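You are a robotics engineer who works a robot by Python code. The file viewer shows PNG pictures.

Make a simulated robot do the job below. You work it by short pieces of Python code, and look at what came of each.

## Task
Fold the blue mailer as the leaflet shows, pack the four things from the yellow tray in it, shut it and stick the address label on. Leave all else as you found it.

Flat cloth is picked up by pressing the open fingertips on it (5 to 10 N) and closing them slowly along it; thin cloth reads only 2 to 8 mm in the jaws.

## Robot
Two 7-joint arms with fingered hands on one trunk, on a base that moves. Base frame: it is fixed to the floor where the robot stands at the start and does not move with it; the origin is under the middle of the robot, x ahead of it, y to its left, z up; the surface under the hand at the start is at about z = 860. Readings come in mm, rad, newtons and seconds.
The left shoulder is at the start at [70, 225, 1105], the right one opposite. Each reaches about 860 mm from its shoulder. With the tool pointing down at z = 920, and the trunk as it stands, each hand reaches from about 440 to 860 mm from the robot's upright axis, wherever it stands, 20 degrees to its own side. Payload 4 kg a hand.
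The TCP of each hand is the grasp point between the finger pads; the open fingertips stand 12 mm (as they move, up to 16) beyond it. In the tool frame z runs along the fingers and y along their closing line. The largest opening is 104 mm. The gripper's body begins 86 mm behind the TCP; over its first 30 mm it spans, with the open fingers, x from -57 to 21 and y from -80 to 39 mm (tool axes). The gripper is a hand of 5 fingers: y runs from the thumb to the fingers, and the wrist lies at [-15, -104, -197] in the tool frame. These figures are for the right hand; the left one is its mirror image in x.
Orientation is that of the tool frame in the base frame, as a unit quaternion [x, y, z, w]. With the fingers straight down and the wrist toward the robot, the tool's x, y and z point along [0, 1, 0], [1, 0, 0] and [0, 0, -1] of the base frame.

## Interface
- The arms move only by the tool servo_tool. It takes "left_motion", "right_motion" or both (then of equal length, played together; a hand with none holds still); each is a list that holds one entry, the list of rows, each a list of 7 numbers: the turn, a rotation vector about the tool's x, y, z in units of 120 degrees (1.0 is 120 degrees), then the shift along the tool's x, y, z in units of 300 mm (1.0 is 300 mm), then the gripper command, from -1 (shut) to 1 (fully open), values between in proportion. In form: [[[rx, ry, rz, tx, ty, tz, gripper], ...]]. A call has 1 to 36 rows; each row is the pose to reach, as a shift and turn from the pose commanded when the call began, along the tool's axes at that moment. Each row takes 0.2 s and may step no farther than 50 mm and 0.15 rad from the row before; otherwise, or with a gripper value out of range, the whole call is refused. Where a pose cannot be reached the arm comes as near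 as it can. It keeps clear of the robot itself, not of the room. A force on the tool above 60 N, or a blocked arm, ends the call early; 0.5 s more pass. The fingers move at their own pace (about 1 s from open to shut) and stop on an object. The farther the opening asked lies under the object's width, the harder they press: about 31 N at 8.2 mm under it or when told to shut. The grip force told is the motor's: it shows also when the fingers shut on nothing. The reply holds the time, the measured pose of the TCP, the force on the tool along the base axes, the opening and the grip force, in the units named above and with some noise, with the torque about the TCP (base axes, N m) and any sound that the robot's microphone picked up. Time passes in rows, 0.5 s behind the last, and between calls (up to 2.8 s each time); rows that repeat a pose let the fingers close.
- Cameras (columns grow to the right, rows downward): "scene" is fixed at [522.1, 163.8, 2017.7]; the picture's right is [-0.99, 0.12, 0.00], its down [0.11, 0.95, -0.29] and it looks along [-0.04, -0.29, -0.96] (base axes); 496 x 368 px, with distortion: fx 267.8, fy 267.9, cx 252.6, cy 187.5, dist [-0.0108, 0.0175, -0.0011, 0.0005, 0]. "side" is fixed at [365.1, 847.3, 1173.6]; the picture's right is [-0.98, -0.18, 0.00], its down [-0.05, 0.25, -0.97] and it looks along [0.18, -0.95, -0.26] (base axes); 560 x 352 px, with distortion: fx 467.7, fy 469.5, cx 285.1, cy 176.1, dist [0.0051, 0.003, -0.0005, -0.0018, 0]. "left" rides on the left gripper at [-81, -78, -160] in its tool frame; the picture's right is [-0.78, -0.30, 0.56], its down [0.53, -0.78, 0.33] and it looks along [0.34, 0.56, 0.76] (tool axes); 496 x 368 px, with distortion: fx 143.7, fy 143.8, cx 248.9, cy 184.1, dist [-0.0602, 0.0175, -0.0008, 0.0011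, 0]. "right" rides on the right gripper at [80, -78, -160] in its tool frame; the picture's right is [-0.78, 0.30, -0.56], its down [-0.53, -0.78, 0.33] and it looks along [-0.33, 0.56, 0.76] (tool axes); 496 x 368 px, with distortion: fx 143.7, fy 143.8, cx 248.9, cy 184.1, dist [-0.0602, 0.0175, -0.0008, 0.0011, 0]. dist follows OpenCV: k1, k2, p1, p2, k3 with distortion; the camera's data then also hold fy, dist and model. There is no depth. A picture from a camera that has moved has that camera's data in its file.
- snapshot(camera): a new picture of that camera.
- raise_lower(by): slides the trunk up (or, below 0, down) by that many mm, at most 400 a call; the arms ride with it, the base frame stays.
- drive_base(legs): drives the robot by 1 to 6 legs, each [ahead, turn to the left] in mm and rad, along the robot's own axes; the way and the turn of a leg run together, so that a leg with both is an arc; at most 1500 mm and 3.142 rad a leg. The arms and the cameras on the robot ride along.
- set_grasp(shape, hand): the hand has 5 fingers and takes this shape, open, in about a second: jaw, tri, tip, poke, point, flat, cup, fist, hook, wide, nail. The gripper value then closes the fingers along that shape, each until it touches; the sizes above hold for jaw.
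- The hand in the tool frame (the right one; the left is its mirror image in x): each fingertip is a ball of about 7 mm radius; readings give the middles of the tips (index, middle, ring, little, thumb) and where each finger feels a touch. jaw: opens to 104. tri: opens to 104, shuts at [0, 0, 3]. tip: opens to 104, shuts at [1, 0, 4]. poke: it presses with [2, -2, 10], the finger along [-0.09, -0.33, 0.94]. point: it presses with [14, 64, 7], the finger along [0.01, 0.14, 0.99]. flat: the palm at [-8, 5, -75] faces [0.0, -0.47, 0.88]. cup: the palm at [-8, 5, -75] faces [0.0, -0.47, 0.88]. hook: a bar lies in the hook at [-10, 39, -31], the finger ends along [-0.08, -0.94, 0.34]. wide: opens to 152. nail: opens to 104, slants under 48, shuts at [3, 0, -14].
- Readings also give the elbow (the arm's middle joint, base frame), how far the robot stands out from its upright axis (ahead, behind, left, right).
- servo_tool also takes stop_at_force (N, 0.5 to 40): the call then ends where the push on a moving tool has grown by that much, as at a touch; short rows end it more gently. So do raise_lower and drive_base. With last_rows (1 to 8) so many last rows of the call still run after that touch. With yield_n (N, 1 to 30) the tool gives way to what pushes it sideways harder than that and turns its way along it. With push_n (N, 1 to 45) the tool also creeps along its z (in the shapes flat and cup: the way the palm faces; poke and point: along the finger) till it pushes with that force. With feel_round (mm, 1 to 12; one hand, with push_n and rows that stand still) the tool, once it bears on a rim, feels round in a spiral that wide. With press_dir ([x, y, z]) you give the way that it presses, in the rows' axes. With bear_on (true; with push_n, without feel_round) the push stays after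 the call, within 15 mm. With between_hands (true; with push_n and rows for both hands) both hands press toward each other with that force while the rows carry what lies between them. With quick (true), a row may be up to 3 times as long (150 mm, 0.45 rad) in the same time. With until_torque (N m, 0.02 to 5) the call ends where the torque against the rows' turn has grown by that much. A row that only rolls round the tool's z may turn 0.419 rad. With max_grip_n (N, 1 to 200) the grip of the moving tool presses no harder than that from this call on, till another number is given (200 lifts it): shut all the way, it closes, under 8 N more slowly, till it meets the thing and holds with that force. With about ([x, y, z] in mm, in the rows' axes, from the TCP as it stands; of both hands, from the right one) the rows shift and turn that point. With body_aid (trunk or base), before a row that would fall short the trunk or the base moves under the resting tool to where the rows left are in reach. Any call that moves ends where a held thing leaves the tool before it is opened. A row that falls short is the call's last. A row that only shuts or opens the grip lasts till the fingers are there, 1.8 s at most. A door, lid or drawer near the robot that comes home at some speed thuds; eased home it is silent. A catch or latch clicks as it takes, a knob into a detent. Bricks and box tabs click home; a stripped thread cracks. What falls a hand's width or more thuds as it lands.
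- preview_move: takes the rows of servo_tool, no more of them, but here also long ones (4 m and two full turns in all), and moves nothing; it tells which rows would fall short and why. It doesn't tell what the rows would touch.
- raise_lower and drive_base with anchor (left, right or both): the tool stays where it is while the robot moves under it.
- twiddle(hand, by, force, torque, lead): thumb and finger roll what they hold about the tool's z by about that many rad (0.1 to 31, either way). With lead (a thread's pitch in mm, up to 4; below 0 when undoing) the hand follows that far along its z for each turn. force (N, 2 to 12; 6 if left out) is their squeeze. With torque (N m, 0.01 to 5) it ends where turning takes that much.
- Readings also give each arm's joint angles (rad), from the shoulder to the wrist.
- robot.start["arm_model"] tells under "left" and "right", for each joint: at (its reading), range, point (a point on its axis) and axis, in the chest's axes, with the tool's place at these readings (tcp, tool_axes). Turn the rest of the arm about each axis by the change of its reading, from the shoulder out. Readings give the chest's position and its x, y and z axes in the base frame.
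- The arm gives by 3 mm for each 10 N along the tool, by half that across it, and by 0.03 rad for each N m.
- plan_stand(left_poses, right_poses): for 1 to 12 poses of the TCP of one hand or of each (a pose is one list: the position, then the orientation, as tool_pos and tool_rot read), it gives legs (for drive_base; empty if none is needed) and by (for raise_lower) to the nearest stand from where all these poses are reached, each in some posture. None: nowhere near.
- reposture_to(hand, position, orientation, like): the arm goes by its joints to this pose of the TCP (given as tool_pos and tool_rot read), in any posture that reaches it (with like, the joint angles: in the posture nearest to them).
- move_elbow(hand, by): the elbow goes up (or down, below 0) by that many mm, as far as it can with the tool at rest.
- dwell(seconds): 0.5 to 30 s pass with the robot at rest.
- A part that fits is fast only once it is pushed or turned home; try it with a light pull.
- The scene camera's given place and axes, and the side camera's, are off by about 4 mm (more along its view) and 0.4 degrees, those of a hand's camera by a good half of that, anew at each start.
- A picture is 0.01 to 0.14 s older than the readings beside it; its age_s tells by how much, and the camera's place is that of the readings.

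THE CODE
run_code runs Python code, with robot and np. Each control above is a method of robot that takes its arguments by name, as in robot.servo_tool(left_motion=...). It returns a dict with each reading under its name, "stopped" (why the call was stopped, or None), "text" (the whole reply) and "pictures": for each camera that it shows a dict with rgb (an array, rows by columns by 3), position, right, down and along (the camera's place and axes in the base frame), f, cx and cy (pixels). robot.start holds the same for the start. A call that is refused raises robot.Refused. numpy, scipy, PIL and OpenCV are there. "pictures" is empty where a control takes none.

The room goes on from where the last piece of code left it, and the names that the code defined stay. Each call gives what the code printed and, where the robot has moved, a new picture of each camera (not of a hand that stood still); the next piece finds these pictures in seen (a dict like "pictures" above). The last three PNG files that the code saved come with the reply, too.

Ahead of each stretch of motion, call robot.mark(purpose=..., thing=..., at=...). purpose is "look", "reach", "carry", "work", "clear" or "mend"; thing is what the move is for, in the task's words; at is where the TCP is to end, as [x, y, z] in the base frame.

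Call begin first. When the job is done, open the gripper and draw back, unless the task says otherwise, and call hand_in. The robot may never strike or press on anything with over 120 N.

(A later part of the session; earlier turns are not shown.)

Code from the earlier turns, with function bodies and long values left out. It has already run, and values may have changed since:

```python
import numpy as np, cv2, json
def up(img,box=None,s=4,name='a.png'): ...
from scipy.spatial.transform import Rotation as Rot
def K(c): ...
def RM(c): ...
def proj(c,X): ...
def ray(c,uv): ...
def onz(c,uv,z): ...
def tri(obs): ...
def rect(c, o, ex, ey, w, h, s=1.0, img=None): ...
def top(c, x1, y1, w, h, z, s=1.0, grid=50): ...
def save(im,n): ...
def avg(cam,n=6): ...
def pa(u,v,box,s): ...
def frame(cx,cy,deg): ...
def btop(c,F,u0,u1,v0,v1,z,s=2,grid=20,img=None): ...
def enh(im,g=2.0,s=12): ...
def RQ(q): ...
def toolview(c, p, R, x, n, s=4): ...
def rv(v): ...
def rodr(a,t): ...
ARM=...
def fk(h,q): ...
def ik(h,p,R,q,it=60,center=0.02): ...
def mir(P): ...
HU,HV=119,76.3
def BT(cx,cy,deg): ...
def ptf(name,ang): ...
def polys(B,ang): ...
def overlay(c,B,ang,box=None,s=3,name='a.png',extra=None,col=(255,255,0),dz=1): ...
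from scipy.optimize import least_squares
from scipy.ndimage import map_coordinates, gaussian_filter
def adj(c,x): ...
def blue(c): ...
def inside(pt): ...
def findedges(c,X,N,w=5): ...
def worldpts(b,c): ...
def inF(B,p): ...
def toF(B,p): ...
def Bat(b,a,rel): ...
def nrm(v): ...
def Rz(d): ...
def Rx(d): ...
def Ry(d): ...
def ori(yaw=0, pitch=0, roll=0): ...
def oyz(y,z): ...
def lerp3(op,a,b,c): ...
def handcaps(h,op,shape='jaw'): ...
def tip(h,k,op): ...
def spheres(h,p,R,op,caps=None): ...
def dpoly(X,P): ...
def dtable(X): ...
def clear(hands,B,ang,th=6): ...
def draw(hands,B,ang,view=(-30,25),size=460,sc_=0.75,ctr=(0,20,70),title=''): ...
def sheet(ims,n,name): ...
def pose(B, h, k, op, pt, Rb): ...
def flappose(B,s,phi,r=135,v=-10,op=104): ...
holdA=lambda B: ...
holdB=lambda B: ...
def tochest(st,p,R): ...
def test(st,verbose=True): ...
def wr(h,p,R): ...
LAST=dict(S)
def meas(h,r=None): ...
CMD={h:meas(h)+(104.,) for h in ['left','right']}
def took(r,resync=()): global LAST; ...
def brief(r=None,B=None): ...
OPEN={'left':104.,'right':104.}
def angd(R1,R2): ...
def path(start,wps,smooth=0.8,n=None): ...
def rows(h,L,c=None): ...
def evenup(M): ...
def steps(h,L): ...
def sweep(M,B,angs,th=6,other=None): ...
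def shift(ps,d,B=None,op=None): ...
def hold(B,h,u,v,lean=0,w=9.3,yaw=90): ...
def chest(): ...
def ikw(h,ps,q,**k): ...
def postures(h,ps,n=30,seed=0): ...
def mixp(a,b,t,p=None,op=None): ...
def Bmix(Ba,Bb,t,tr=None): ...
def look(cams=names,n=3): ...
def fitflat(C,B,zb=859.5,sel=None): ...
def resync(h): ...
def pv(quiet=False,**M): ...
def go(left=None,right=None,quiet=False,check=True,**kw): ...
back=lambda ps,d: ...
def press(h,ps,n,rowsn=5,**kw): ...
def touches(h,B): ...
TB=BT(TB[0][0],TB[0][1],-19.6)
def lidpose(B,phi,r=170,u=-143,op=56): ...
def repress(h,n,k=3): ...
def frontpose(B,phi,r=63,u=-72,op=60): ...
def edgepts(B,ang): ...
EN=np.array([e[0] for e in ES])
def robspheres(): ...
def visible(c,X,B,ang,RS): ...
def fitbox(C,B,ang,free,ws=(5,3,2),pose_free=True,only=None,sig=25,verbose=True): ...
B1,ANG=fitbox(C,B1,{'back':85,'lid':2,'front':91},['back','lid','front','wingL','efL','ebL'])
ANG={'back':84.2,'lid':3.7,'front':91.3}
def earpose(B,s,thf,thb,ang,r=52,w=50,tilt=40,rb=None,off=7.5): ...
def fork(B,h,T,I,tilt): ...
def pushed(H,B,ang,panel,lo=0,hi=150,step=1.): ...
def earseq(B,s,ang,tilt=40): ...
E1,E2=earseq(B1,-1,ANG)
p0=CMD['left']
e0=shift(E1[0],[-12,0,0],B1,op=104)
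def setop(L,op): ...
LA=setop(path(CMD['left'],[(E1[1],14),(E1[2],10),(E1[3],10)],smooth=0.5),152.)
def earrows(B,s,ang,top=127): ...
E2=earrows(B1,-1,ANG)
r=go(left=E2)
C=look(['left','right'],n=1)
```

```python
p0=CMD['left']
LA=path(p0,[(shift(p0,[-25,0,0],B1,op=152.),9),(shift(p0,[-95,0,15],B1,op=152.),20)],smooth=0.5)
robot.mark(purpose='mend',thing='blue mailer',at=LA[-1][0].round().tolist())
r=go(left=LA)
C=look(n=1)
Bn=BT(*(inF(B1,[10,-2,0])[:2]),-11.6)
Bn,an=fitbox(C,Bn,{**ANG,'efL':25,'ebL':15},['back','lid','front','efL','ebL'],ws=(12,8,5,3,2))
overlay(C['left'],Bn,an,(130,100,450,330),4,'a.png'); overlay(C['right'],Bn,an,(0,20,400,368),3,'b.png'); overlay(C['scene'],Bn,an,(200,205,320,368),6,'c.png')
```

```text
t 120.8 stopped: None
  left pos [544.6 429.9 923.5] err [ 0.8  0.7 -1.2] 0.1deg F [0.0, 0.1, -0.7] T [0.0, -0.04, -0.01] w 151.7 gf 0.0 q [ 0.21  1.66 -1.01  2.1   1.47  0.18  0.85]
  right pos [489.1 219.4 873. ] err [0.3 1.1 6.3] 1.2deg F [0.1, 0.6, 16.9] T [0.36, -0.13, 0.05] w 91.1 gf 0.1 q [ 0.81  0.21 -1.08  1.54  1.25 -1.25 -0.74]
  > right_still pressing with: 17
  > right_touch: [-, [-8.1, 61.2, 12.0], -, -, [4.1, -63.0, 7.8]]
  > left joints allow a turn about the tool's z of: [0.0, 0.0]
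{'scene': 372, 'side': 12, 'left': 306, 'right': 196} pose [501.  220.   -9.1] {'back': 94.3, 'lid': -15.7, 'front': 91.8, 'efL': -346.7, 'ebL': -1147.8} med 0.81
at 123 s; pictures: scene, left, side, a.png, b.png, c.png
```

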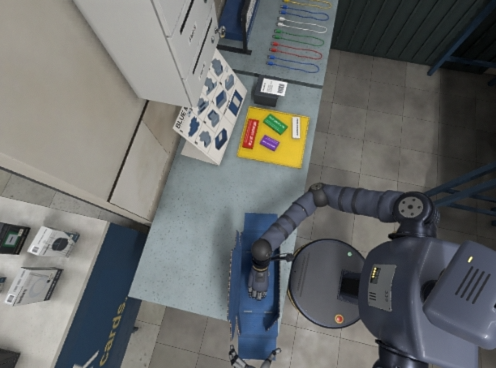

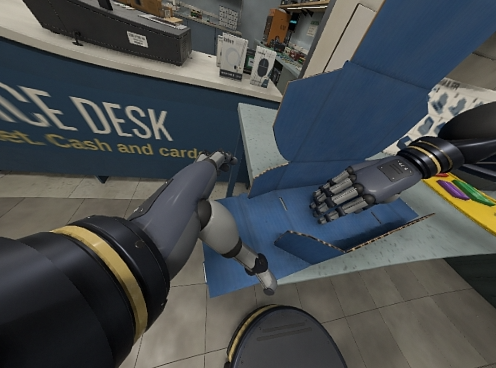

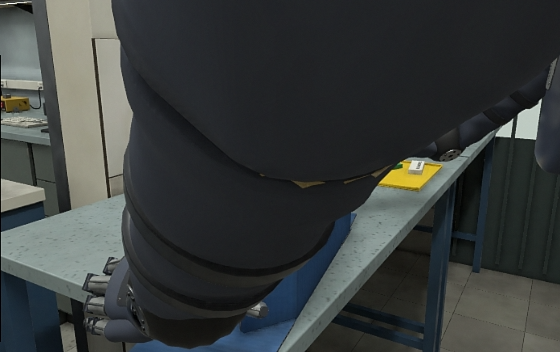

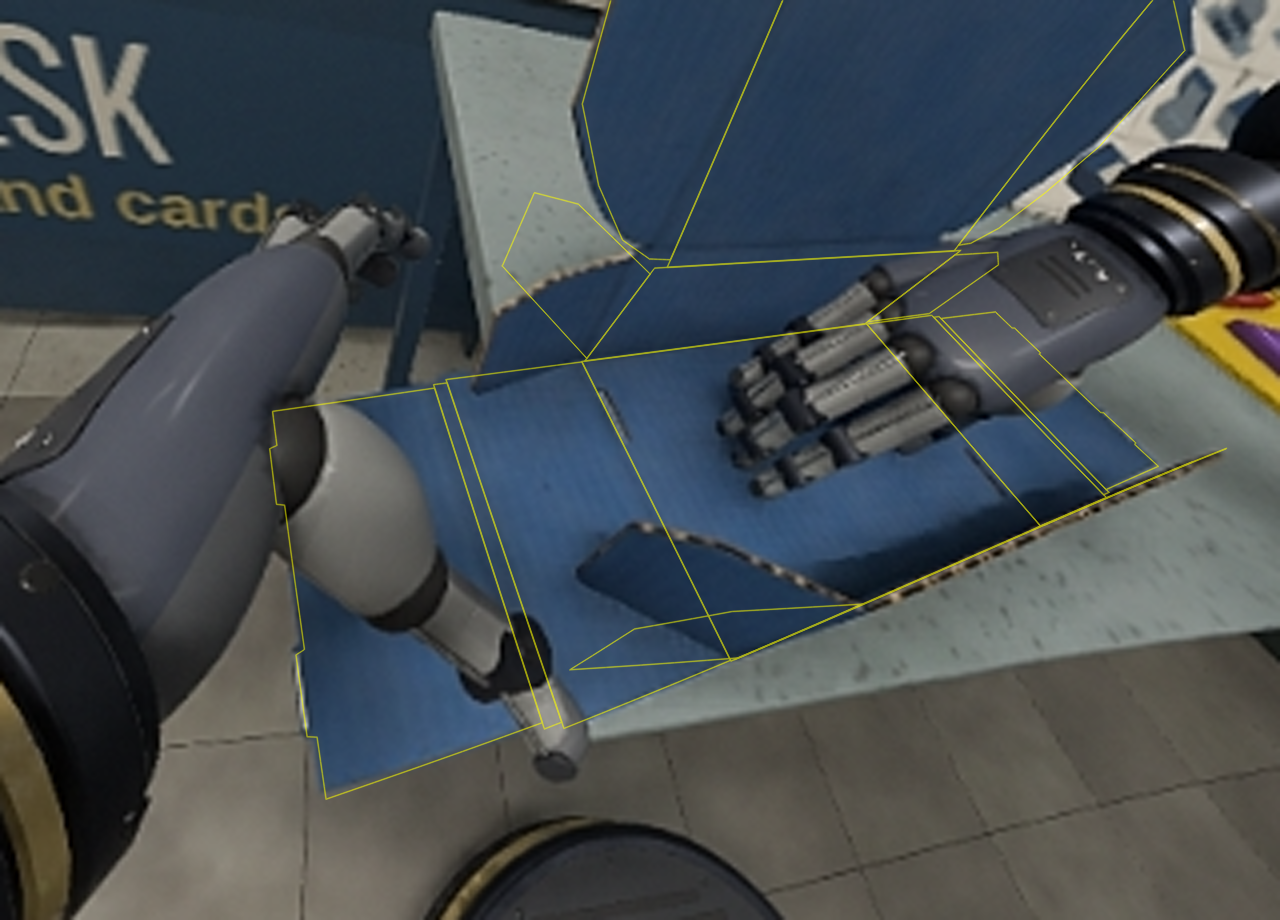

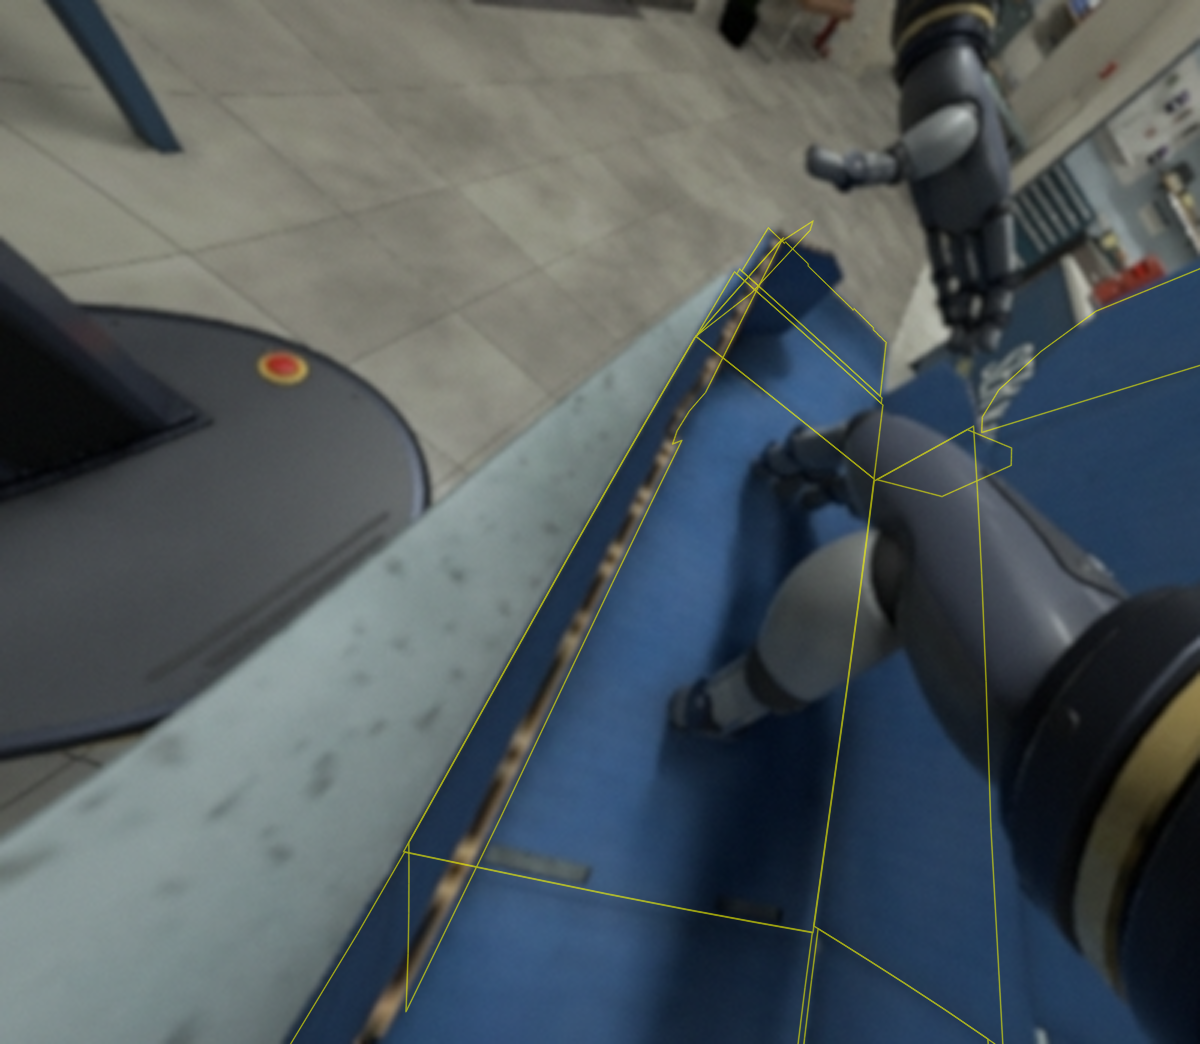

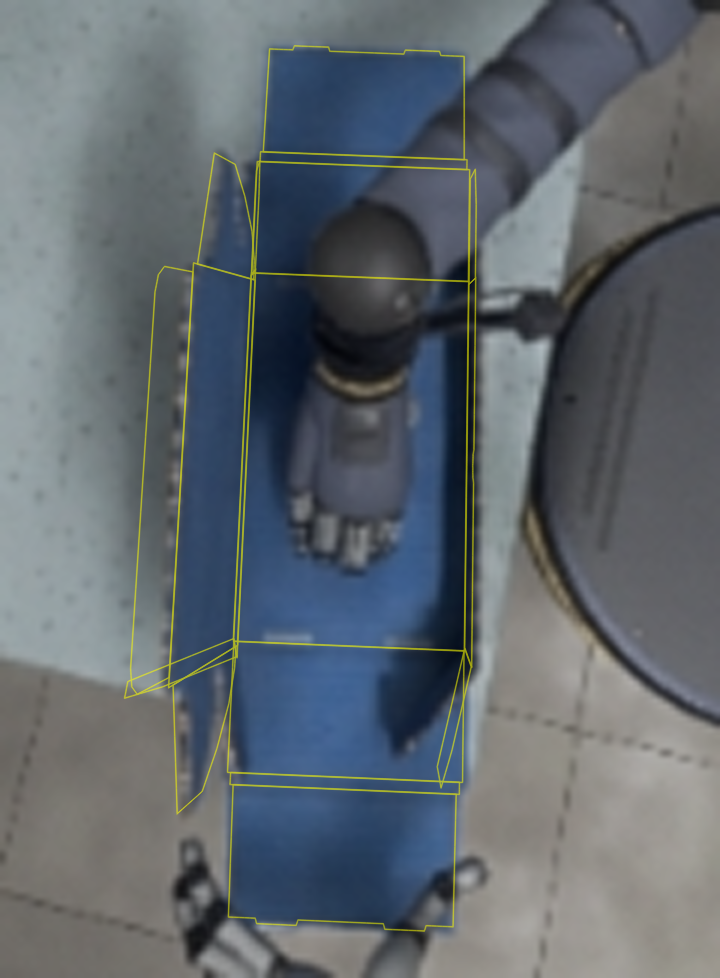

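```python
def fitbox(C,B,ang,free,ws=(5,3,2),pose_free=True,only=None,sig=25,verbose=True):
    RS=robspheres(); b=np.array([B[0][0],B[0][1],np.degrees(np.arctan2(B[1][1,1],B[1][0,1]))]); x0=np.r_[b,[ang.get(k,0) for k in free]].astype(float); x=x0.copy()
    def un(x): return BT(*x[:3]),{**ang,**{k:float(v) for k,v in zip(free,x[3:])}}
    G={k:gaussian_filter(np.sqrt(c['rgb'].astype(float)),(0.6,0.6,0)) for k,c in C.items()}
    for w in ws:
        Bc,ac=un(x); X,D=edgepts(Bc,ac); M={}
        for k,c in C.items():
            uv=proj(c,X); Hh,Ww=c['rgb'].shape[:2]
            ok=visible(c,X,Bc,ac,RS)&(uv[:,0]>8)&(uv[:,0]<Ww-8)&(uv[:,1]>8)&(uv[:,1]<Hh-8)
            if only is not None: ok&=np.isin(EN,only)
            i=np.where(ok)[0]
            if len(i)==0: continue
            t=proj(c,X[i]+D[i])-uv[i]; t/=np.linalg.norm(t,axis=1)[:,None]+1e-9; n=np.c_[t[:,1],-t[:,0]]
            mmpx=np.linalg.norm(X[i]-c['position'],axis=1)/c['f']; ww=np.clip(w*1.5/mmpx,1.5,12)
            s=np.linspace(-1,1,41)[None]*(ww[:,None]+0.5); pts=uv[i][:,None]+s[...,None]*n[:,None]
            val=np.stack([sum(map_coordinates(G[k][...,ch],[pts[...,1]+e*t[:,1:2],pts[...,0]+e*t[:,0:1]],order=1) for e in (-1,0,1))/3 for ch in range(3)],-1)
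            g=np.linalg.norm(np.gradient(val,axis=1),axis=2)/(s[:,1:2]-s[:,0:1]); j=g.argmax(1); gm=g[np.arange(len(i)),j]
            kk=(j>1)&(j<39)&(gm>0.4)
            M[k]=(i[kk],pts[np.arange(len(i)),j][kk],n[kk],1/np.hypot(0.5,1.2/mmpx[kk]))
        def f(d):
            X,_=edgepts(*un(x+d)); r=[((proj(C[k],X[i])-p)*n).sum(1)*wt for k,(i,p,n,wt) in M.items()]
            return np.concatenate(r+[(x+d-x0)[:3]/30,(x+d-x0)[3:]/sig])
        lim=np.r_[np.array([2*w,2*w,w])*(1 if pose_free else 1e-4),np.full(len(free),1.5*w)]
        s=least_squares(f,np.zeros(len(x)),loss='cauchy',f_scale=1.2,bounds=(-lim,lim)); x=x+s.x
    Bc,ac=un(x)
    if verbose: print({k:len(m[0]) for k,m in M.items()},'pose',x[:3].round(1),{k:round(float(ac[k]),1) for k in free},'med',round(np.median(np.abs(s.fun)),2))
    return Bc,ac
B1,ANG=fitbox(C,Bn,{'back':85,'lid':3,'front':91,'efL':47,'ebL':12},['back','lid','front','efL','ebL'],ws=(4,3,2))
overlay(C['left'],B1,ANG,(130,100,450,330),4,'a.png')
print(toF(TB,polys(B1,ANG)['base'])[:,:2].round()); touches('right',B1)
def earpass(B,s,ang,op=68,tilt=45,top=129):
    h='left' if s<0 else 'right'; D=op+14
    vf=-HV-50/np.tan(np.radians(ang['front'])); vb=HV+50/np.tan(np.radians(ang['back'])); lat=(vb-vf-D)/2
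    def byI(u,v,lag): return fork(B,h,[s*(u+lag),v-np.sqrt(D*D-lag*lag),50],[s*u,v,50],tilt)
    L=[byI(215,vb+16,16),byI(176,vb+14,20)]
    for t,lag in ((10,22),(22,24),(34,24),(44,18)):
        a=np.radians(t); L.append(byI(117+56*np.cos(a)+7.5*np.sin(a),vb-56*np.sin(a)+7.5*np.cos(a),lag))
    for t,lag in ((53,8),(64,0),(78,0),(92,0),(105,0),(116,0),(124,0),(top,0)):
        a=np.radians(t); r=(lat+7.5*np.cos(a))/np.sin(a); L.append(byI(117+r*np.cos(a)+7.5*np.sin(a),vb-lat,lag))
    return L
E=earpass(B1,-1,ANG); hB=hold(B1,'right',92,-6,w=11)
a={'efL':round(ANG['efL']),'ebL':round(ANG['ebL'])}
for ps in E:
    for k in a: a[k]=pushed({'left':ps},B1,ANG,k,a[k])
    print(round(ps[2]),a,[c for c in clear({'left':ps,'right':hB},B1,{**ANG,**a},8) if 'base' not in c and 'TABLE' not in c])
qL=ikw('left',E[0],[-0.4,0.5,0.35,2.0,0.95,-0.9,0.6],center=0); print(qL)
c,Q=chest()
for t in np.linspace(0,1,7):
    q=np.array(LAST['left_joint angles'])*(1-t)+qL[0]*t; p,R,pts,_=fk('left',q); ps=(p@Q.T+c,Q@R,68.); print(toF(B1,ps[0]).round(),'elbow',(pts[3]@Q.T+c).round(),clear({'left':ps},B1,ANG,10))
```

```text
{'scene': 410, 'side': 12, 'left': 387, 'right': 238} pose [501.2 220.9  -9. ] {'back': 87.0, 'lid': -1.1, 'front': 91.5, 'efL': 41.1, 'ebL': 10.7} med 0.74
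[[ 71.  18.]
 [304.  62.]
 [276. 212.]
 [ 42. 168.]]
right touch in box: [None, [-57.8, -1.4, 2.8], None, None, [66.0, -17.8, 3.4]]
right tips in box: [[-55.8, -15.9, 11.3], [-54.6, 1.7, 11.2], [-54.9, 18.1, 14.6], [-51.8, 32.7, 34.7], [61.2, -13.8, 10.2]]
68 {'efL': 41, 'ebL': 11} []
68 {'efL': 41, 'ebL': 11} []
68 {'efL': 41, 'ebL': 12.0} ['l.i2-ebL 0']
68 {'efL': 41, 'ebL': 24.0} ['l.i2-ebL -0']
68 {'efL': 41, 'ebL': 37.0} ['l.i2-ebL 0']
68 {'efL': 41, 'ebL': 47.0} ['l.t2-efL 5', 'l.i2-ebL 0']
68 {'efL': 46.0, 'ebL': 56.0} ['l.t2-efL 0', 'l.i2-ebL -0']
68 {'efL': 62.0, 'ebL': 68.0} ['l.t2-efL -0', 'l.i2-ebL 0']
68 {'efL': 76.0, 'ebL': 83.0} ['l.t2-efL 0', 'l.i2-ebL 0']
68 {'efL': 89.0, 'ebL': 97.0} ['l.t2-efL -0', 'l.i2-ebL -0']
68 {'efL': 103.0, 'ebL': 110.0} ['l.t2-efL 0', 'l.i2-ebL -0']
68 {'efL': 114.0, 'ebL': 121.0} ['l.t2-efL -0', 'l.i2-ebL -0']
68 {'efL': 122.0, 'ebL': 128.0} ['l.t2-efL -0', 'l.i2-ebL -0']
68 {'efL': 128.0, 'ebL': 133.0} ['l.t2-efL -0', 'l.i2-ebL -0']
(array([-0.236,  0.797,  0.259,  1.843,  1.518, -0.99 ,  0.165]), np.float64(4.935732777696046e-05), np.float64(0.6699678147623431), array([ 256.75 ,  722.652, 1009.225]))
[-213.   10.   64.] elbow [ 330.  791. 1247.] []
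[-179.   28.   58.] elbow [ 339.  785. 1203.] ['l.t2-efL 8', 'l.i2-ebL -7']
[-158.   45.   59.] elbow [ 339.  777. 1159.] ['l.i2-ebL 1']
[-152.   60.   63.] elbow [ 330.  767. 1116.] []
[-162.   69.   65.] elbow [ 313.  754. 1076.] []
[-189.   69.   61.] elbow [ 288.  739. 1040.] []
[-227.   56.   50.] elbow [ 257.  723. 1009.] []
at 123 s; pictures: a.png
```

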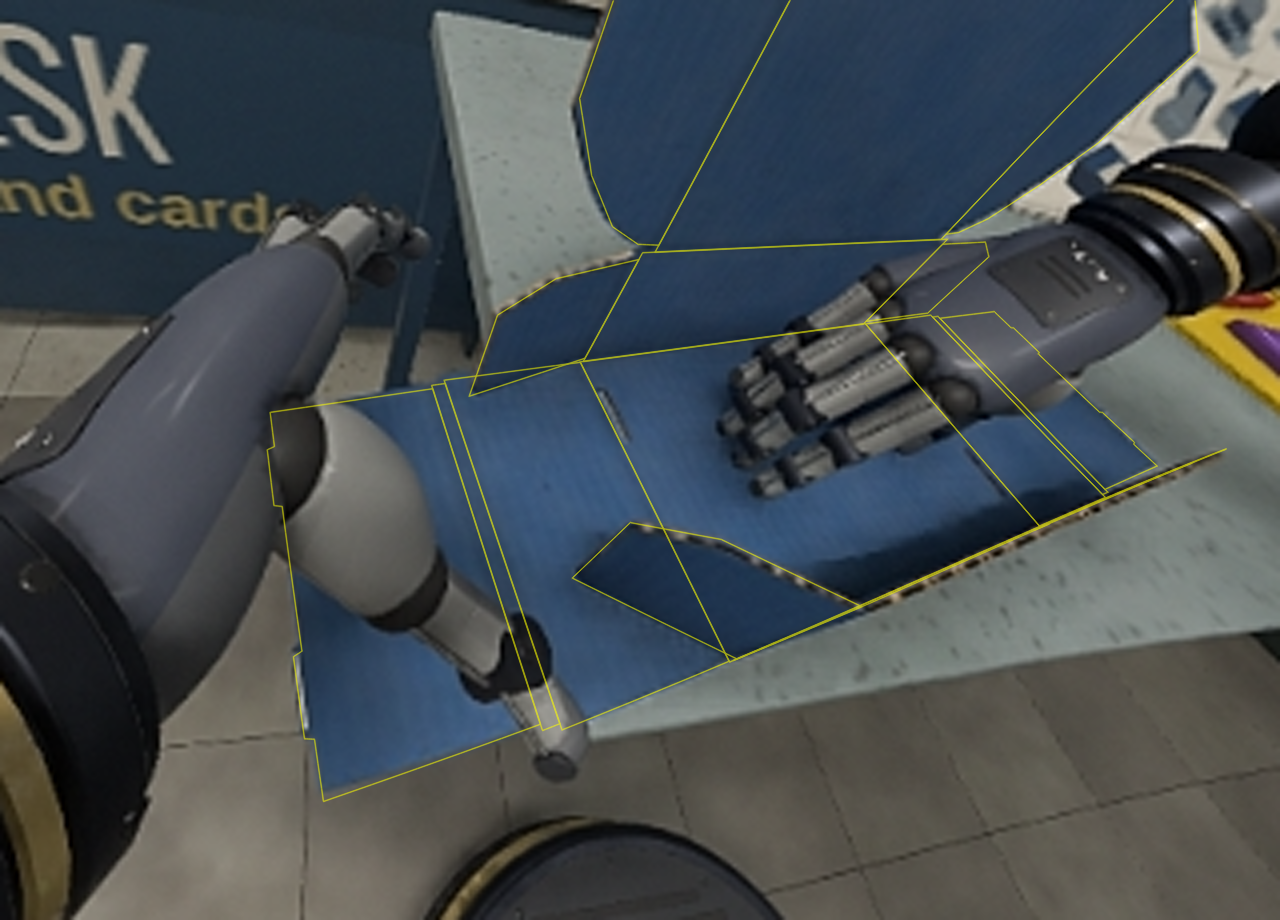

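```python
def selfmotion(h,dz,q=None,ps=None):
    q=np.array(LAST[h+'_joint angles'] if q is None else q,float); p0,R0_,pts,_=fk(h,q); z0=pts[3][2]; lo,hi=ARM[h]['rng'].T; c,Q=chest(); prev=None
    for i in range(1500):
        p,R,pts,axs=fk(h,q); J=np.r_[np.cross(axs,p-pts).T/300,axs.T]; n=np.linalg.svd(J)[2][-1]
        if prev is None:
            if (fk(h,q+1e-3*n)[2][3][2]-pts[3][2])*dz<0: n=-n
        elif n@prev<0: n=-n
        prev=n; e=np.r_[(p0-p)/300,Rot.from_matrix(R0_@R.T).as_rotvec()]; q=q+0.01*n+np.linalg.pinv(J,1e-3)@e
        if i%40==0: print(q.round(2),(pts[3]@Q.T+c).round())
        if (q<lo).any() or (q>hi).any(): print('limit',q.round(2)); break
        if abs(pts[3][2]-z0)>abs(dz): print('done',q.round(2),(pts[3]@Q.T+c).round()); break
selfmotion('left',-260)
```

```text
[ 0.22  1.65 -1.02  2.1   1.47  0.18  0.85] [ 330.  791. 1247.]
[ 0.51  1.64 -1.29  2.1   1.44  0.16  0.87] [ 325.  793. 1242.]
[ 0.8   1.64 -1.56  2.1   1.4   0.13  0.89] [ 321.  795. 1237.]
[ 1.08  1.64 -1.83  2.1   1.36  0.11  0.92] [ 316.  797. 1232.]
[ 1.37  1.65 -2.1   2.1   1.28  0.09  0.98] [ 312.  798. 1227.]
[ 1.61  1.67 -2.33  2.1   1.13  0.06  1.12] [ 306.  800. 1220.]
[ 1.75  1.69 -2.45  2.1   0.87  0.04  1.37] [ 302.  801. 1215.]
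[ 1.82  1.7  -2.51  2.1   0.6   0.03  1.64] [ 299.  802. 1212.]
[ 1.86  1.7  -2.54  2.1   0.31  0.03  1.92] [ 298.  802. 1210.]
limit [ 1.88  1.71 -2.57  2.1   0.04  0.03  2.18]
at 123 s; pictures: none, as the robot has not moved
```

```python
def jpath(h,q1,op,B,ang,th=15,n=9,q0=None,show=True,other=None):
    c,Q=chest(); q0=np.array(LAST[h+'_joint angles']) if q0 is None else q0; out=[]
    for t in np.linspace(0,1,n):
        p,R,pts,_=fk(h,q0*(1-t)+np.array(q1)*t); ps=(p@Q.T+c,Q@R,op); cl=clear({h:ps,**(other or {})},B,ang,th); cl=[x for x in cl if x[0]==h[0] or x[0]=='H']
        if show: print(toF(B,ps[0]).round(),'elbow',(pts[3]@Q.T+c).round(),cl)
        out+=cl
    return out
for d in ([-60,0,40],[-80,-20,50]):
    tg=shift(E[0],d,B1); qL=ikw('left',tg,[-0.4,0.6,0.3,2.0,1.3,-0.9,0.4],center=0); print(d,qL)
    jpath('left',qL[0],152.,B1,ANG)
```

```text
[-60, 0, 40] (array([-0.297,  0.877,  0.442,  1.79 ,  1.674, -1.104,  0.094]), np.float64(3.8420910401205976e-05), np.float64(0.7235134945653274), array([ 256.456,  743.923, 1033.604]))
[-213.   10.   64.] elbow [ 330.  791. 1247.] []
[-193.   29.   62.] elbow [ 337.  787. 1218.] []
[-179.   47.   65.] elbow [ 340.  783. 1188.] []
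[-174.   63.   71.] elbow [ 337.  778. 1158.] []
[-178.   75.   78.] elbow [ 330.  772. 1129.] []
[-192.   82.   85.] elbow [ 318.  766. 1102.] []
[-216.   82.   90.] elbow [ 301.  759. 1077.] []
[-249.   74.   91.] elbow [ 281.  752. 1054.] []
[-287.   56.   90.] elbow [ 256.  744. 1034.] []
[-80, -20, 50] (array([-0.403,  0.878,  0.562,  1.818,  1.728, -1.137,  0.064]), np.float64(0.0001203115815260822), np.float64(0.6956755805986026), array([ 237.299,  753.504, 1041.447]))
[-213.   10.   64.] elbow [ 330.  791. 1247.] []
[-191.   28.   62.] elbow [ 337.  787. 1218.] []
[-177.   45.   66.] elbow [ 339.  783. 1188.] []
[-173.   59.   73.] elbow [ 335.  779. 1158.] []
[-179.   69.   82.] elbow [ 325.  775. 1130.] []
[-197.   73.   90.] elbow [ 310.  770. 1104.] []
[-225.   71.   96.] elbow [ 290.  765. 1080.] []
[-263.   59.   99.] elbow [ 266.  760. 1059.] []
[-307.   36.  100.] elbow [ 237.  754. 1041.] []
at 123 s; pictures: none, as the robot has not moved
```

```python
def repost(h,ps,like):
    r=took(robot.reposture_to(hand=h,position=ps[0].tolist(),orientation=Rot.from_matrix(ps[1]).as_quat().tolist(),like=[float(x) for x in like])); CMD[h]=(ps[0],ps[1],CMD[h][2]); return r
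tg=shift(E[0],[-60,0,40],B1); qL=ikw('left',tg,[-0.4,0.6,0.3,2.0,1.3,-0.9,0.4],center=0)[0]
robot.mark(purpose='mend',thing='blue mailer',at=E[1][0].round().tolist())
repost('left',tg,qL); brief()
LA=path(CMD['left'],[(E[0],16),(E[1],10)],smooth=0.5)
r0=CMD['right']; r0=(r0[0],r0[1],104.)
LR=path(r0,[(shift(r0,[0,0,12]),6),(shift(hB,[0,0,6]),9),(hB,5)],smooth=0.5,n=len(LA))
print([round(p[2]) for p in LA])
sweep({'left':LA,'right':LR},B1,ANG,4)
if pv(left=LA+E[2:],right=LR):
    go(left=LA,right=LR,quiet=True); repress('right',15,6); brief(); touches('left',B1); touches('right',B1)
```

```text
t 127.4 stopped: None
  left pos [601.  496.5 949.3] err [-0.4  1.  -0.6] 0.4deg F [-0.3, 0.4, -0.1] T [-0.02, -0.01, 0.03] w 151.7 gf 0.1 q [-0.3   0.87  0.45  1.78  1.67 -1.11  0.08]
  right pos [490.4 219.  872.6] err [1.6 0.7 5.9] 1.0deg F [-0.3, 0.1, 17.1] T [0.27, -0.06, 0.12] w 91.2 gf 0.0 q [ 0.82  0.21 -1.08  1.54  1.25 -1.25 -0.75]
  > right_still pressing with: 17
  > right_touch: [-, [-8.8, 61.8, 11.4], -, -, [5.3, -62.8, 8.1]]
[143, 127, 110, 93, 76, 68, 68, 68, 68, 68]
0 ['r.m2-base -4', 'r.m2-TABLE -2']
1 ['r.m2-base 0', 'r.m2-TABLE 2']
8 ['r.m2-base 3']
9 ['r.m2-base 2', 'r.m2-TABLE 4']
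22 rows; ['every row is in reach']
t 133.8 stopped: None
  left pos [583.4 401.2 910.6] err [-1.5  1.3  0.7] 0.3deg F [0.1, -1.0, -0.6] T [0.01, -0.02, 0.01] w 69.4 gf 0.0 q [-0.18  0.78  0.16  1.88  1.46 -0.98  0.22]
  right pos [491.3 187.9 872.7] err [-0.3 -0.4  4.7] 1.1deg F [-1.7, -2.5, 15.5] T [0.47, -0.16, -0.05] w 101.1 gf 0.1 q [ 0.82  0.26 -1.05  1.53  1.31 -1.28 -0.84]
  > left_mean force: [-0.08, 0.01, -0.1]
  > right_mean force: [-0.85, -1.69, 13.1]
  > right_still pressing with: 15
  > right_touch: [-, [-8.1, 61.2, 12.3], -, -, [0.1, -60.0, 8.2]]
  > right joints allow a turn about the tool's z of: [2.269, -2.443]
left tips in box: [[-174.6, 90.0, 52.5], [-185.7, 94.3, 39.9], [-200.3, 97.7, 31.0], [-218.7, 105.2, 29.7], [-198.6, 11.2, 48.1]]
right touch in box: [None, [-27.4, 3.7, 2.3], None, None, [93.9, -4.7, 2.8]]
right tips in box: [[-24.8, -10.7, 11.1], [-24.3, 5.7, 10.0], [-25.0, 23.3, 14.2], [-22.4, 38.1, 34.4], [92.8, -4.1, 9.4]]
at 134 s; pictures: scene, right, left, side
```

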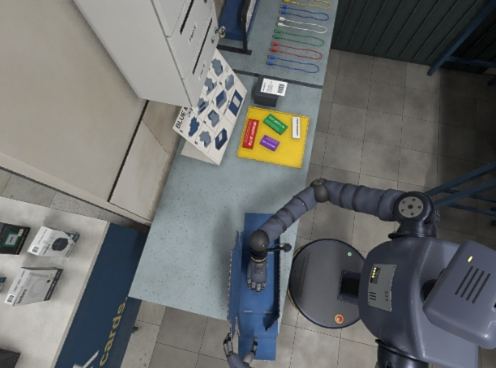

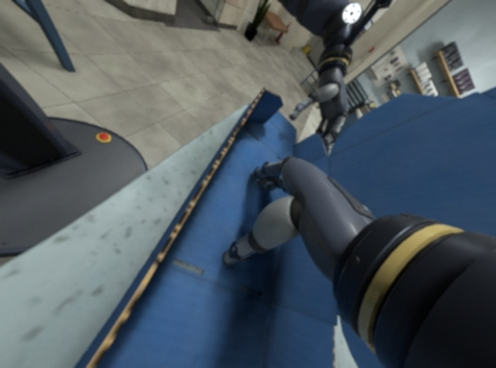

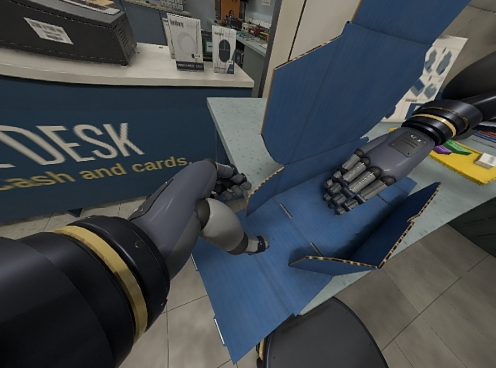

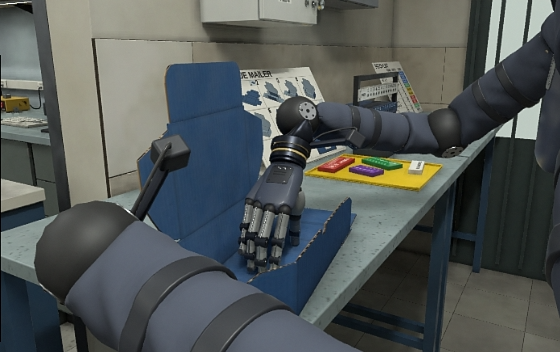

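```python
C=look(n=1); B1,ANG=fitbox(C,B1,ANG,['back','lid','front','efL','ebL'],ws=(4,3,2))
E=earpass(B1,-1,ANG)
robot.mark(purpose='work',thing='blue mailer',at=E[-1][0].round().tolist())
LA=setop(path(CMD['left'],[(e,9) for e in E[2:9]],smooth=0.4),68.)
r=go(left=LA,stop_at_force=9); touches('left',B1)
C=look(['left','right','scene'],n=1)
overlay(C['left'],B1,{**ANG,'efL':76,'ebL':82},(130,100,450,330),4,'a.png')
```

```text
{'scene': 435, 'side': 260, 'left': 411, 'right': 229} pose [501.4 221.   -9.1] {'back': 86.4, 'lid': -0.5, 'front': 91.1, 'efL': 41.6, 'ebL': 10.9} med 0.8
t 137.9 stopped: None
  left pos [523.5 356.  910.2] err [-2.   0.6  0.3] 0.4deg F [-0.2, 2.6, -0.2] T [-0.01, -0.04, 0.02] w 68.1 gf 0.1 q [-0.38  0.58  0.18  2.23  0.93 -0.9   0.67]
  right pos [489.9 186.2 873.5] err [-1.7 -2.1  5.5] 0.9deg F [-1.6, -5.4, 15.4] T [0.33, -0.1, 0.06] w 93.7 gf 0.1 q [ 0.82  0.26 -1.05  1.53  1.31 -1.28 -0.84]
  > left_touch: [[-9.6, 44.6, 10.7], -, -, -, [-4.5, -40.7, 8.1]]
  > right_still pressing with: 15
  > right_touch: [-, [-8.3, 62.8, 11.0], -, -, [1.5, -61.3, 8.2]]
  > left joints allow a turn about the tool's z of: [3.665, -2.094]
left touch in box: [[-122.6, 45.1, 49.7], None, None, None, [-127.8, -40.2, 47.5]]
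left tips in box: [[-129.7, 42.3, 51.9], [-141.6, 41.9, 39.7], [-156.6, 41.7, 30.7], [-176.2, 44.5, 29.2], [-135.5, -42.0, 47.5]]
at 140 s; pictures: scene, right, left, side, a.png
```

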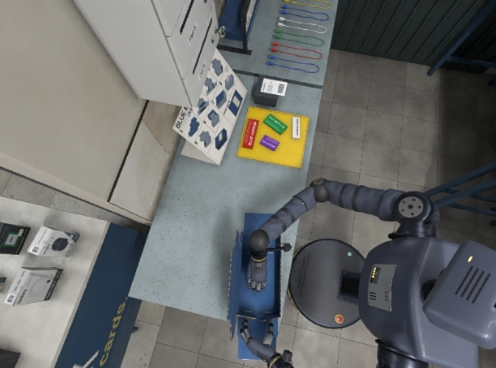

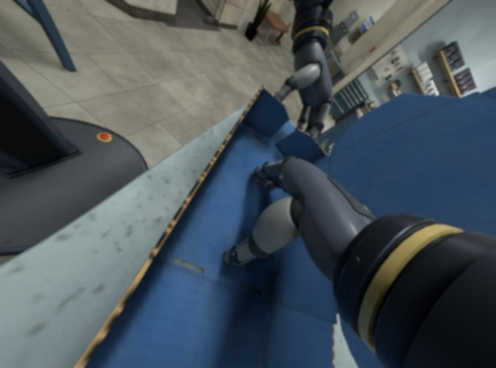

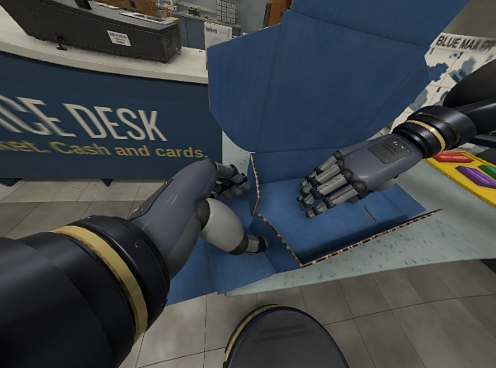

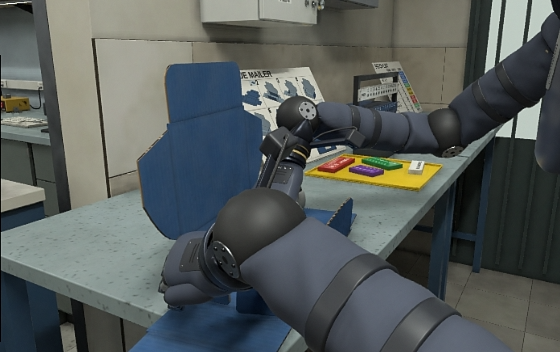

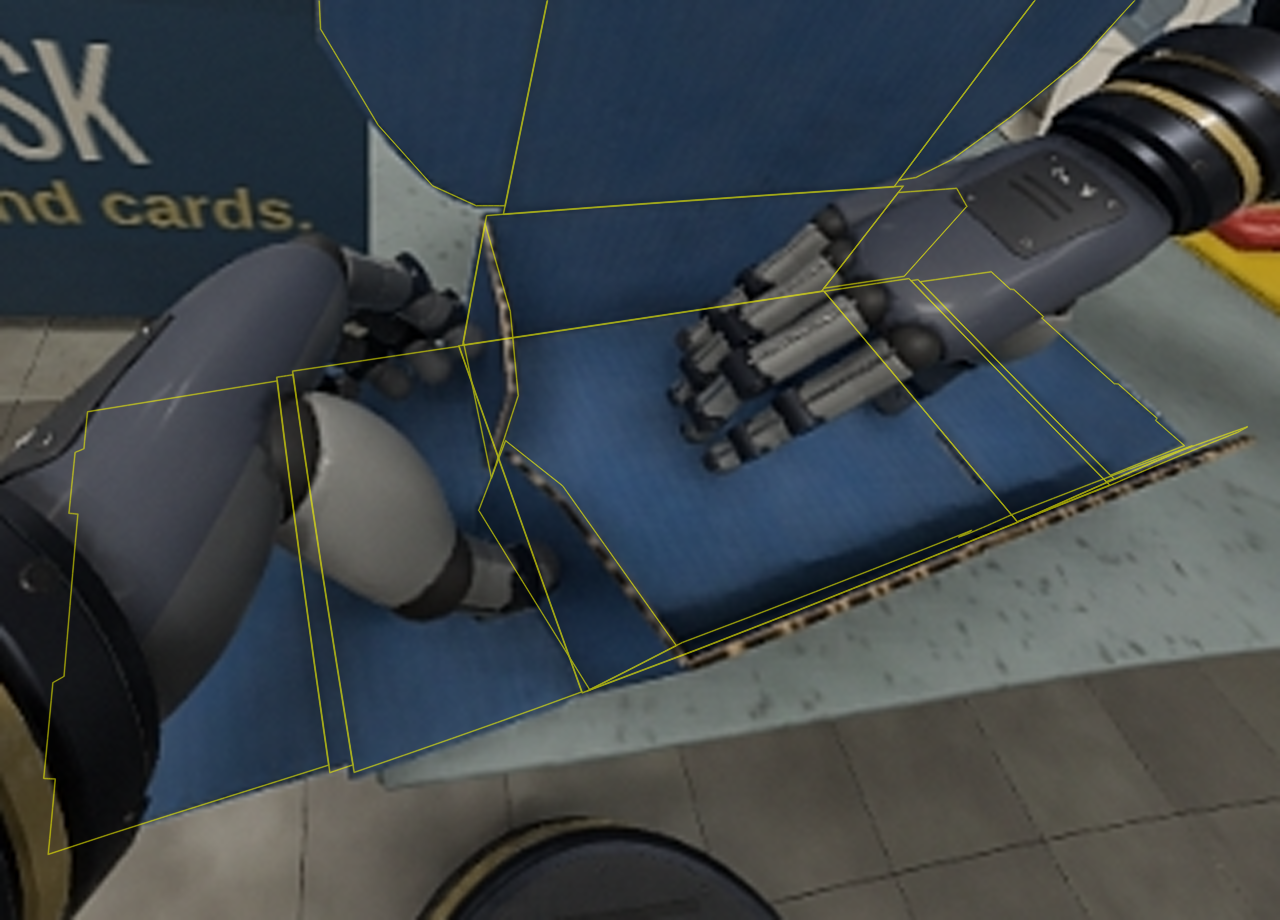

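```python
def earfinal(B,s,ang,ts,op=68,tilt=45,lag=-4):
    h='left' if s<0 else 'right'; D=op+14; L=[]
    vf=-HV-50/np.tan(np.radians(ang['front'])); vb=HV+50/np.tan(np.radians(ang['back'])); lat=(vb-vf-D)/2
    for t in ts:
        a=np.radians(t); r=(lat+7.5*np.cos(a))/np.sin(a); u=117+r*np.cos(a)+7.5*np.sin(a); v=vb-lat
        L.append(fork(B,h,[s*(u+lag),v-np.sqrt(D*D-lag*lag),50],[s*u,v,50],tilt))
    return setop(L,float(op))
EF_=earfinal(B1,-1,ANG,[90,102,112,120,125,127,127])
r=go(left=EF_,stop_at_force=9); touches('left',B1)
C=look(['left','right','scene'],n=1); Bx,ax=fitbox(C,B1,{**ANG,'efL':128,'ebL':130},['back','lid','front','efL','ebL'],ws=(4,3,2))
overlay(C['left'],Bx,ax,(130,100,450,330),4,'a.png')
```

```text
t 144.8 stopped: None
  left pos [518.8 321.9 910. ] err [-1.   1.5  0.1] 0.3deg F [0.4, 2.5, 0.7] T [0.01, 0.01, -0.02] w 65.0 gf 0.9 q [-0.32  0.48  0.08  2.27  0.72 -0.96  0.78]
  right pos [490.9 187.8 872. ] err [-0.7 -0.5  4. ] 0.9deg F [-1.8, -3.3, 15.2] T [0.23, -0.12, 0.06] w 91.2 gf 0.1 q [ 0.82  0.26 -1.05  1.53  1.31 -1.28 -0.84]
  > left_touch: [[-9.2, 43.3, 12.4], -, -, -, [-2.0, -45.3, 11.4]]
  > right_still pressing with: 15
  > right_touch: [-, [-7.5, 61.6, 11.3], -, -, [4.2, -62.1, 7.6]]
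  > left joints allow a turn about the tool's z of: [0.524, -2.094]
left touch in box: [[-89.2, 45.2, 47.8], None, None, None, [-90.8, -43.6, 43.2]]
left tips in box: [[-98.2, 42.0, 50.6], [-109.1, 42.3, 39.5], [-124.2, 41.5, 30.6], [-143.9, 43.4, 29.3], [-99.7, -39.4, 47.9]]
{'left': 281, 'right': 149, 'scene': 358} pose [500.8 221.2  -9.3] {'back': 82.9, 'lid': 7.5, 'front': 89.2, 'efL': 127.0, 'ebL': 127.0} med 0.8
at 147 s; pictures: scene, left, side, a.png
```

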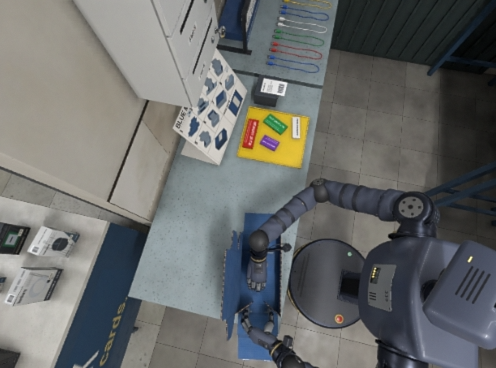

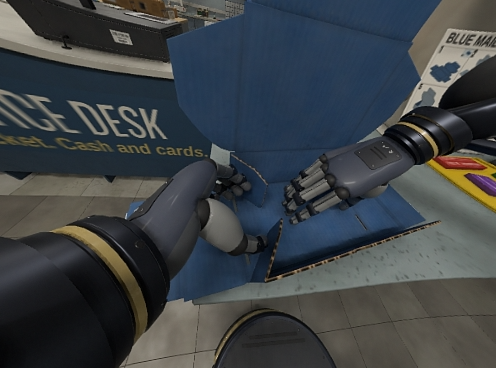

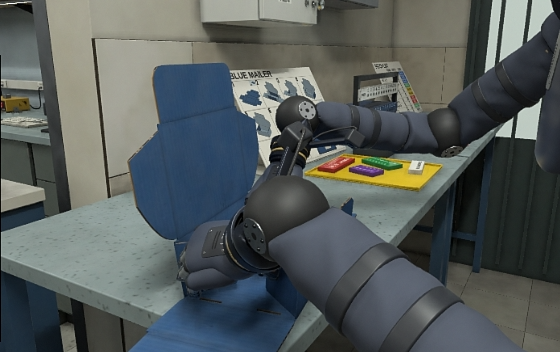

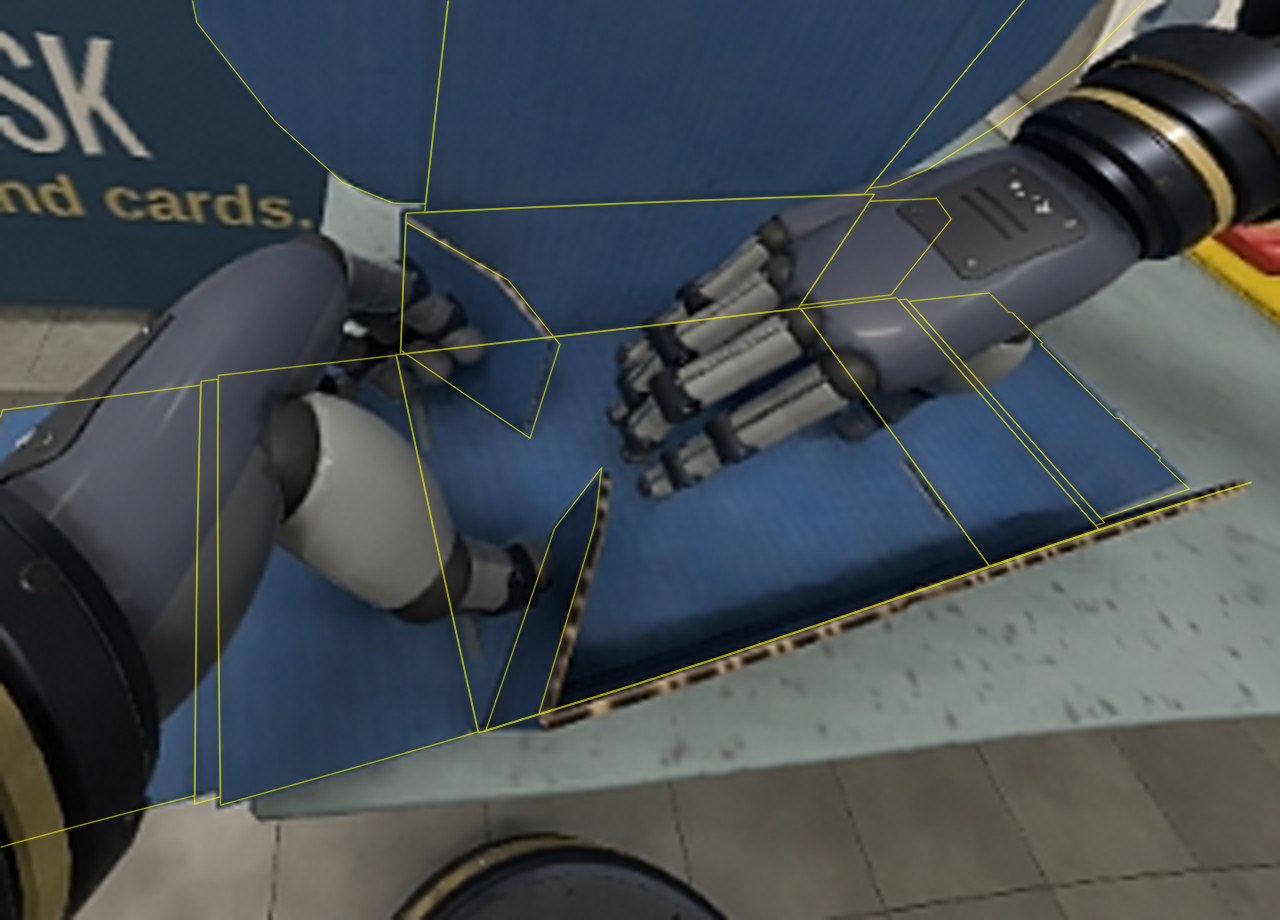

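```python
ANG={'back':86,'lid':0,'front':91,'efL':96,'ebL':96}
def frontgrip(B,h,u,op,w=56,ang=91):
    v=-HV-w/np.tan(np.radians(ang)); return pose(B,h,None,op,(u,v,w),ori(0))
def earpass0(B,s,ang,op=68,tilt=45,top=80):
    h='left' if s<0 else 'right'; D=op+14; vf=-HV-50/np.tan(np.radians(ang['front']))
    def byT(u,v,lag): return fork(B,h,[s*u,v,50],[s*(u+lag),v+np.sqrt(D*D-lag*lag),50],tilt)
    L=[byT(212,vf-20,30),byT(174,vf-17,30)]
    for t,lag in ((0,28),(15,24),(30,18),(45,12),(58,6),(70,3),(top,0)):
        a=np.radians(t); r=np.interp(t,[0,45,80],[56,54,46]); L.append(byT(117+r*np.cos(a)+7.5*np.sin(a),vf+r*np.sin(a)-7.5*np.cos(a),lag))
    return setop(L,float(op))
g=frontgrip(B1,'left',-42,40.)
p0=CMD['left']
LA=path(p0,[(shift(p0,[-50,0,8],B1),18),(mixp(p0,g,0.3,inF(B1,[-165,-25,115]),60),30),(mixp(p0,g,0.85,inF(B1,[-75,-72,120]),40),30),(shift(g,[0,0,40]),25),(g,14)],smooth=0.6)
E0=earpass0(B1,1,ANG); r0=CMD['right']; r0=(r0[0],r0[1],104.)
LR=path(r0,[(shift(r0,[0,0,30]),20),(mixp(r0,E0[0],0.15,inF(B1,[60,-10,105]),85),35),(mixp(r0,E0[0],0.7,inF(B1,[185,-35,112]),68),35),(shift(E0[0],[8,0,15],B1),25),(E0[0],15),(E0[1],14)],smooth=0.6,n=len(LA))
print(len(LA),steps('left',LA),steps('right',LR))
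sweep({'left':LA,'right':LR},B1,ANG,6)
a={'efR':0,'ebR':0}
for ps in E0:
    for k in a: a[k]=pushed({'right':ps},B1,ANG,k,a[k])
    print(a,clear({'right':ps,'left':g},B1,{**ANG,**a},8))
ER=earpass(B1,1,ANG); a['efR']=50
for ps in ER:
    for k in a: a[k]=pushed({'right':ps},B1,ANG,k,a[k])
    print(a,clear({'right':ps,'left':g},B1,{**ANG,**a},8))
pv(left=LA,right=LR+E0[2::2]+ER[::2])
```

```text
15 (np.float64(27.597012087316536), np.float64(0.1177213134200181)) (np.float64(39.50641170178212), np.float64(0.19088076665050938))
0 ['l.t2-efL -8', 'l.i1-ebL -8']
1 ['l.t2-efL -2', 'l.i2-ebL -2']
{'efR': 0, 'ebR': 0} []
{'efR': 0, 'ebR': 0} []
{'efR': 0, 'ebR': 0} ['r.t2-efR 0']
{'efR': 14.0, 'ebR': 0} ['r.t2-efR -0']
{'efR': 29.0, 'ebR': 0} ['r.t2-efR 0']
{'efR': 44.0, 'ebR': 0} ['r.t2-efR 0']
{'efR': 56.0, 'ebR': 0} ['r.t2-efR -0']
{'efR': 68.0, 'ebR': 0} ['r.t2-efR -0']
{'efR': 78.0, 'ebR': 0} ['r.t2-efR -0']
{'efR': 50, 'ebR': 0} []
{'efR': 50, 'ebR': 0} ['r.i2-ebR 5']
{'efR': 50, 'ebR': 12.0} ['r.i2-ebR 0']
{'efR': 50, 'ebR': 24.0} ['r.i2-ebR -0']
{'efR': 50, 'ebR': 37.0} ['r.i2-ebR 0']
{'efR': 50, 'ebR': 47.0} ['r.i2-ebR 0']
{'efR': 50, 'ebR': 56.0} ['r.t2-efR 4', 'r.i2-ebR -0']
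{'efR': 62.0, 'ebR': 68.0} ['r.t2-efR -0', 'r.i2-ebR 0']
{'efR': 76.0, 'ebR': 82.0} ['r.t2-efR 0', 'r.i2-ebR -0']
{'efR': 89.0, 'ebR': 97.0} ['r.t2-efR -0', 'r.i2-ebR -0']
{'efR': 103.0, 'ebR': 110.0} ['r.t2-efR 0', 'r.i2-ebR -0']
{'efR': 114.0, 'ebR': 121.0} ['r.t2-efR -0', 'r.i2-ebR 0']
{'efR': 123.0, 'ebR': 128.0} ['r.t2-efR 0', 'r.i2-ebR -0']
{'efR': 128.0, 'ebR': 133.0} ['r.t2-efR -0', 'r.i2-ebR -0']
26 rows; ['left hand would fall short: row 7, 8, 9, 10, 11, 12, 13, 14, 15, 16, 17, 18, 19, 20, 21, 22, 23 (row 7: joint 4 at its end (1 is at the shoulder); short by 24.0 mm and 0.105 rad; another posture of the arm reaches the last pose; with body_aid the robot looks for a place from which the rows are in reach)']
at 149 s; pictures: scene, side
```

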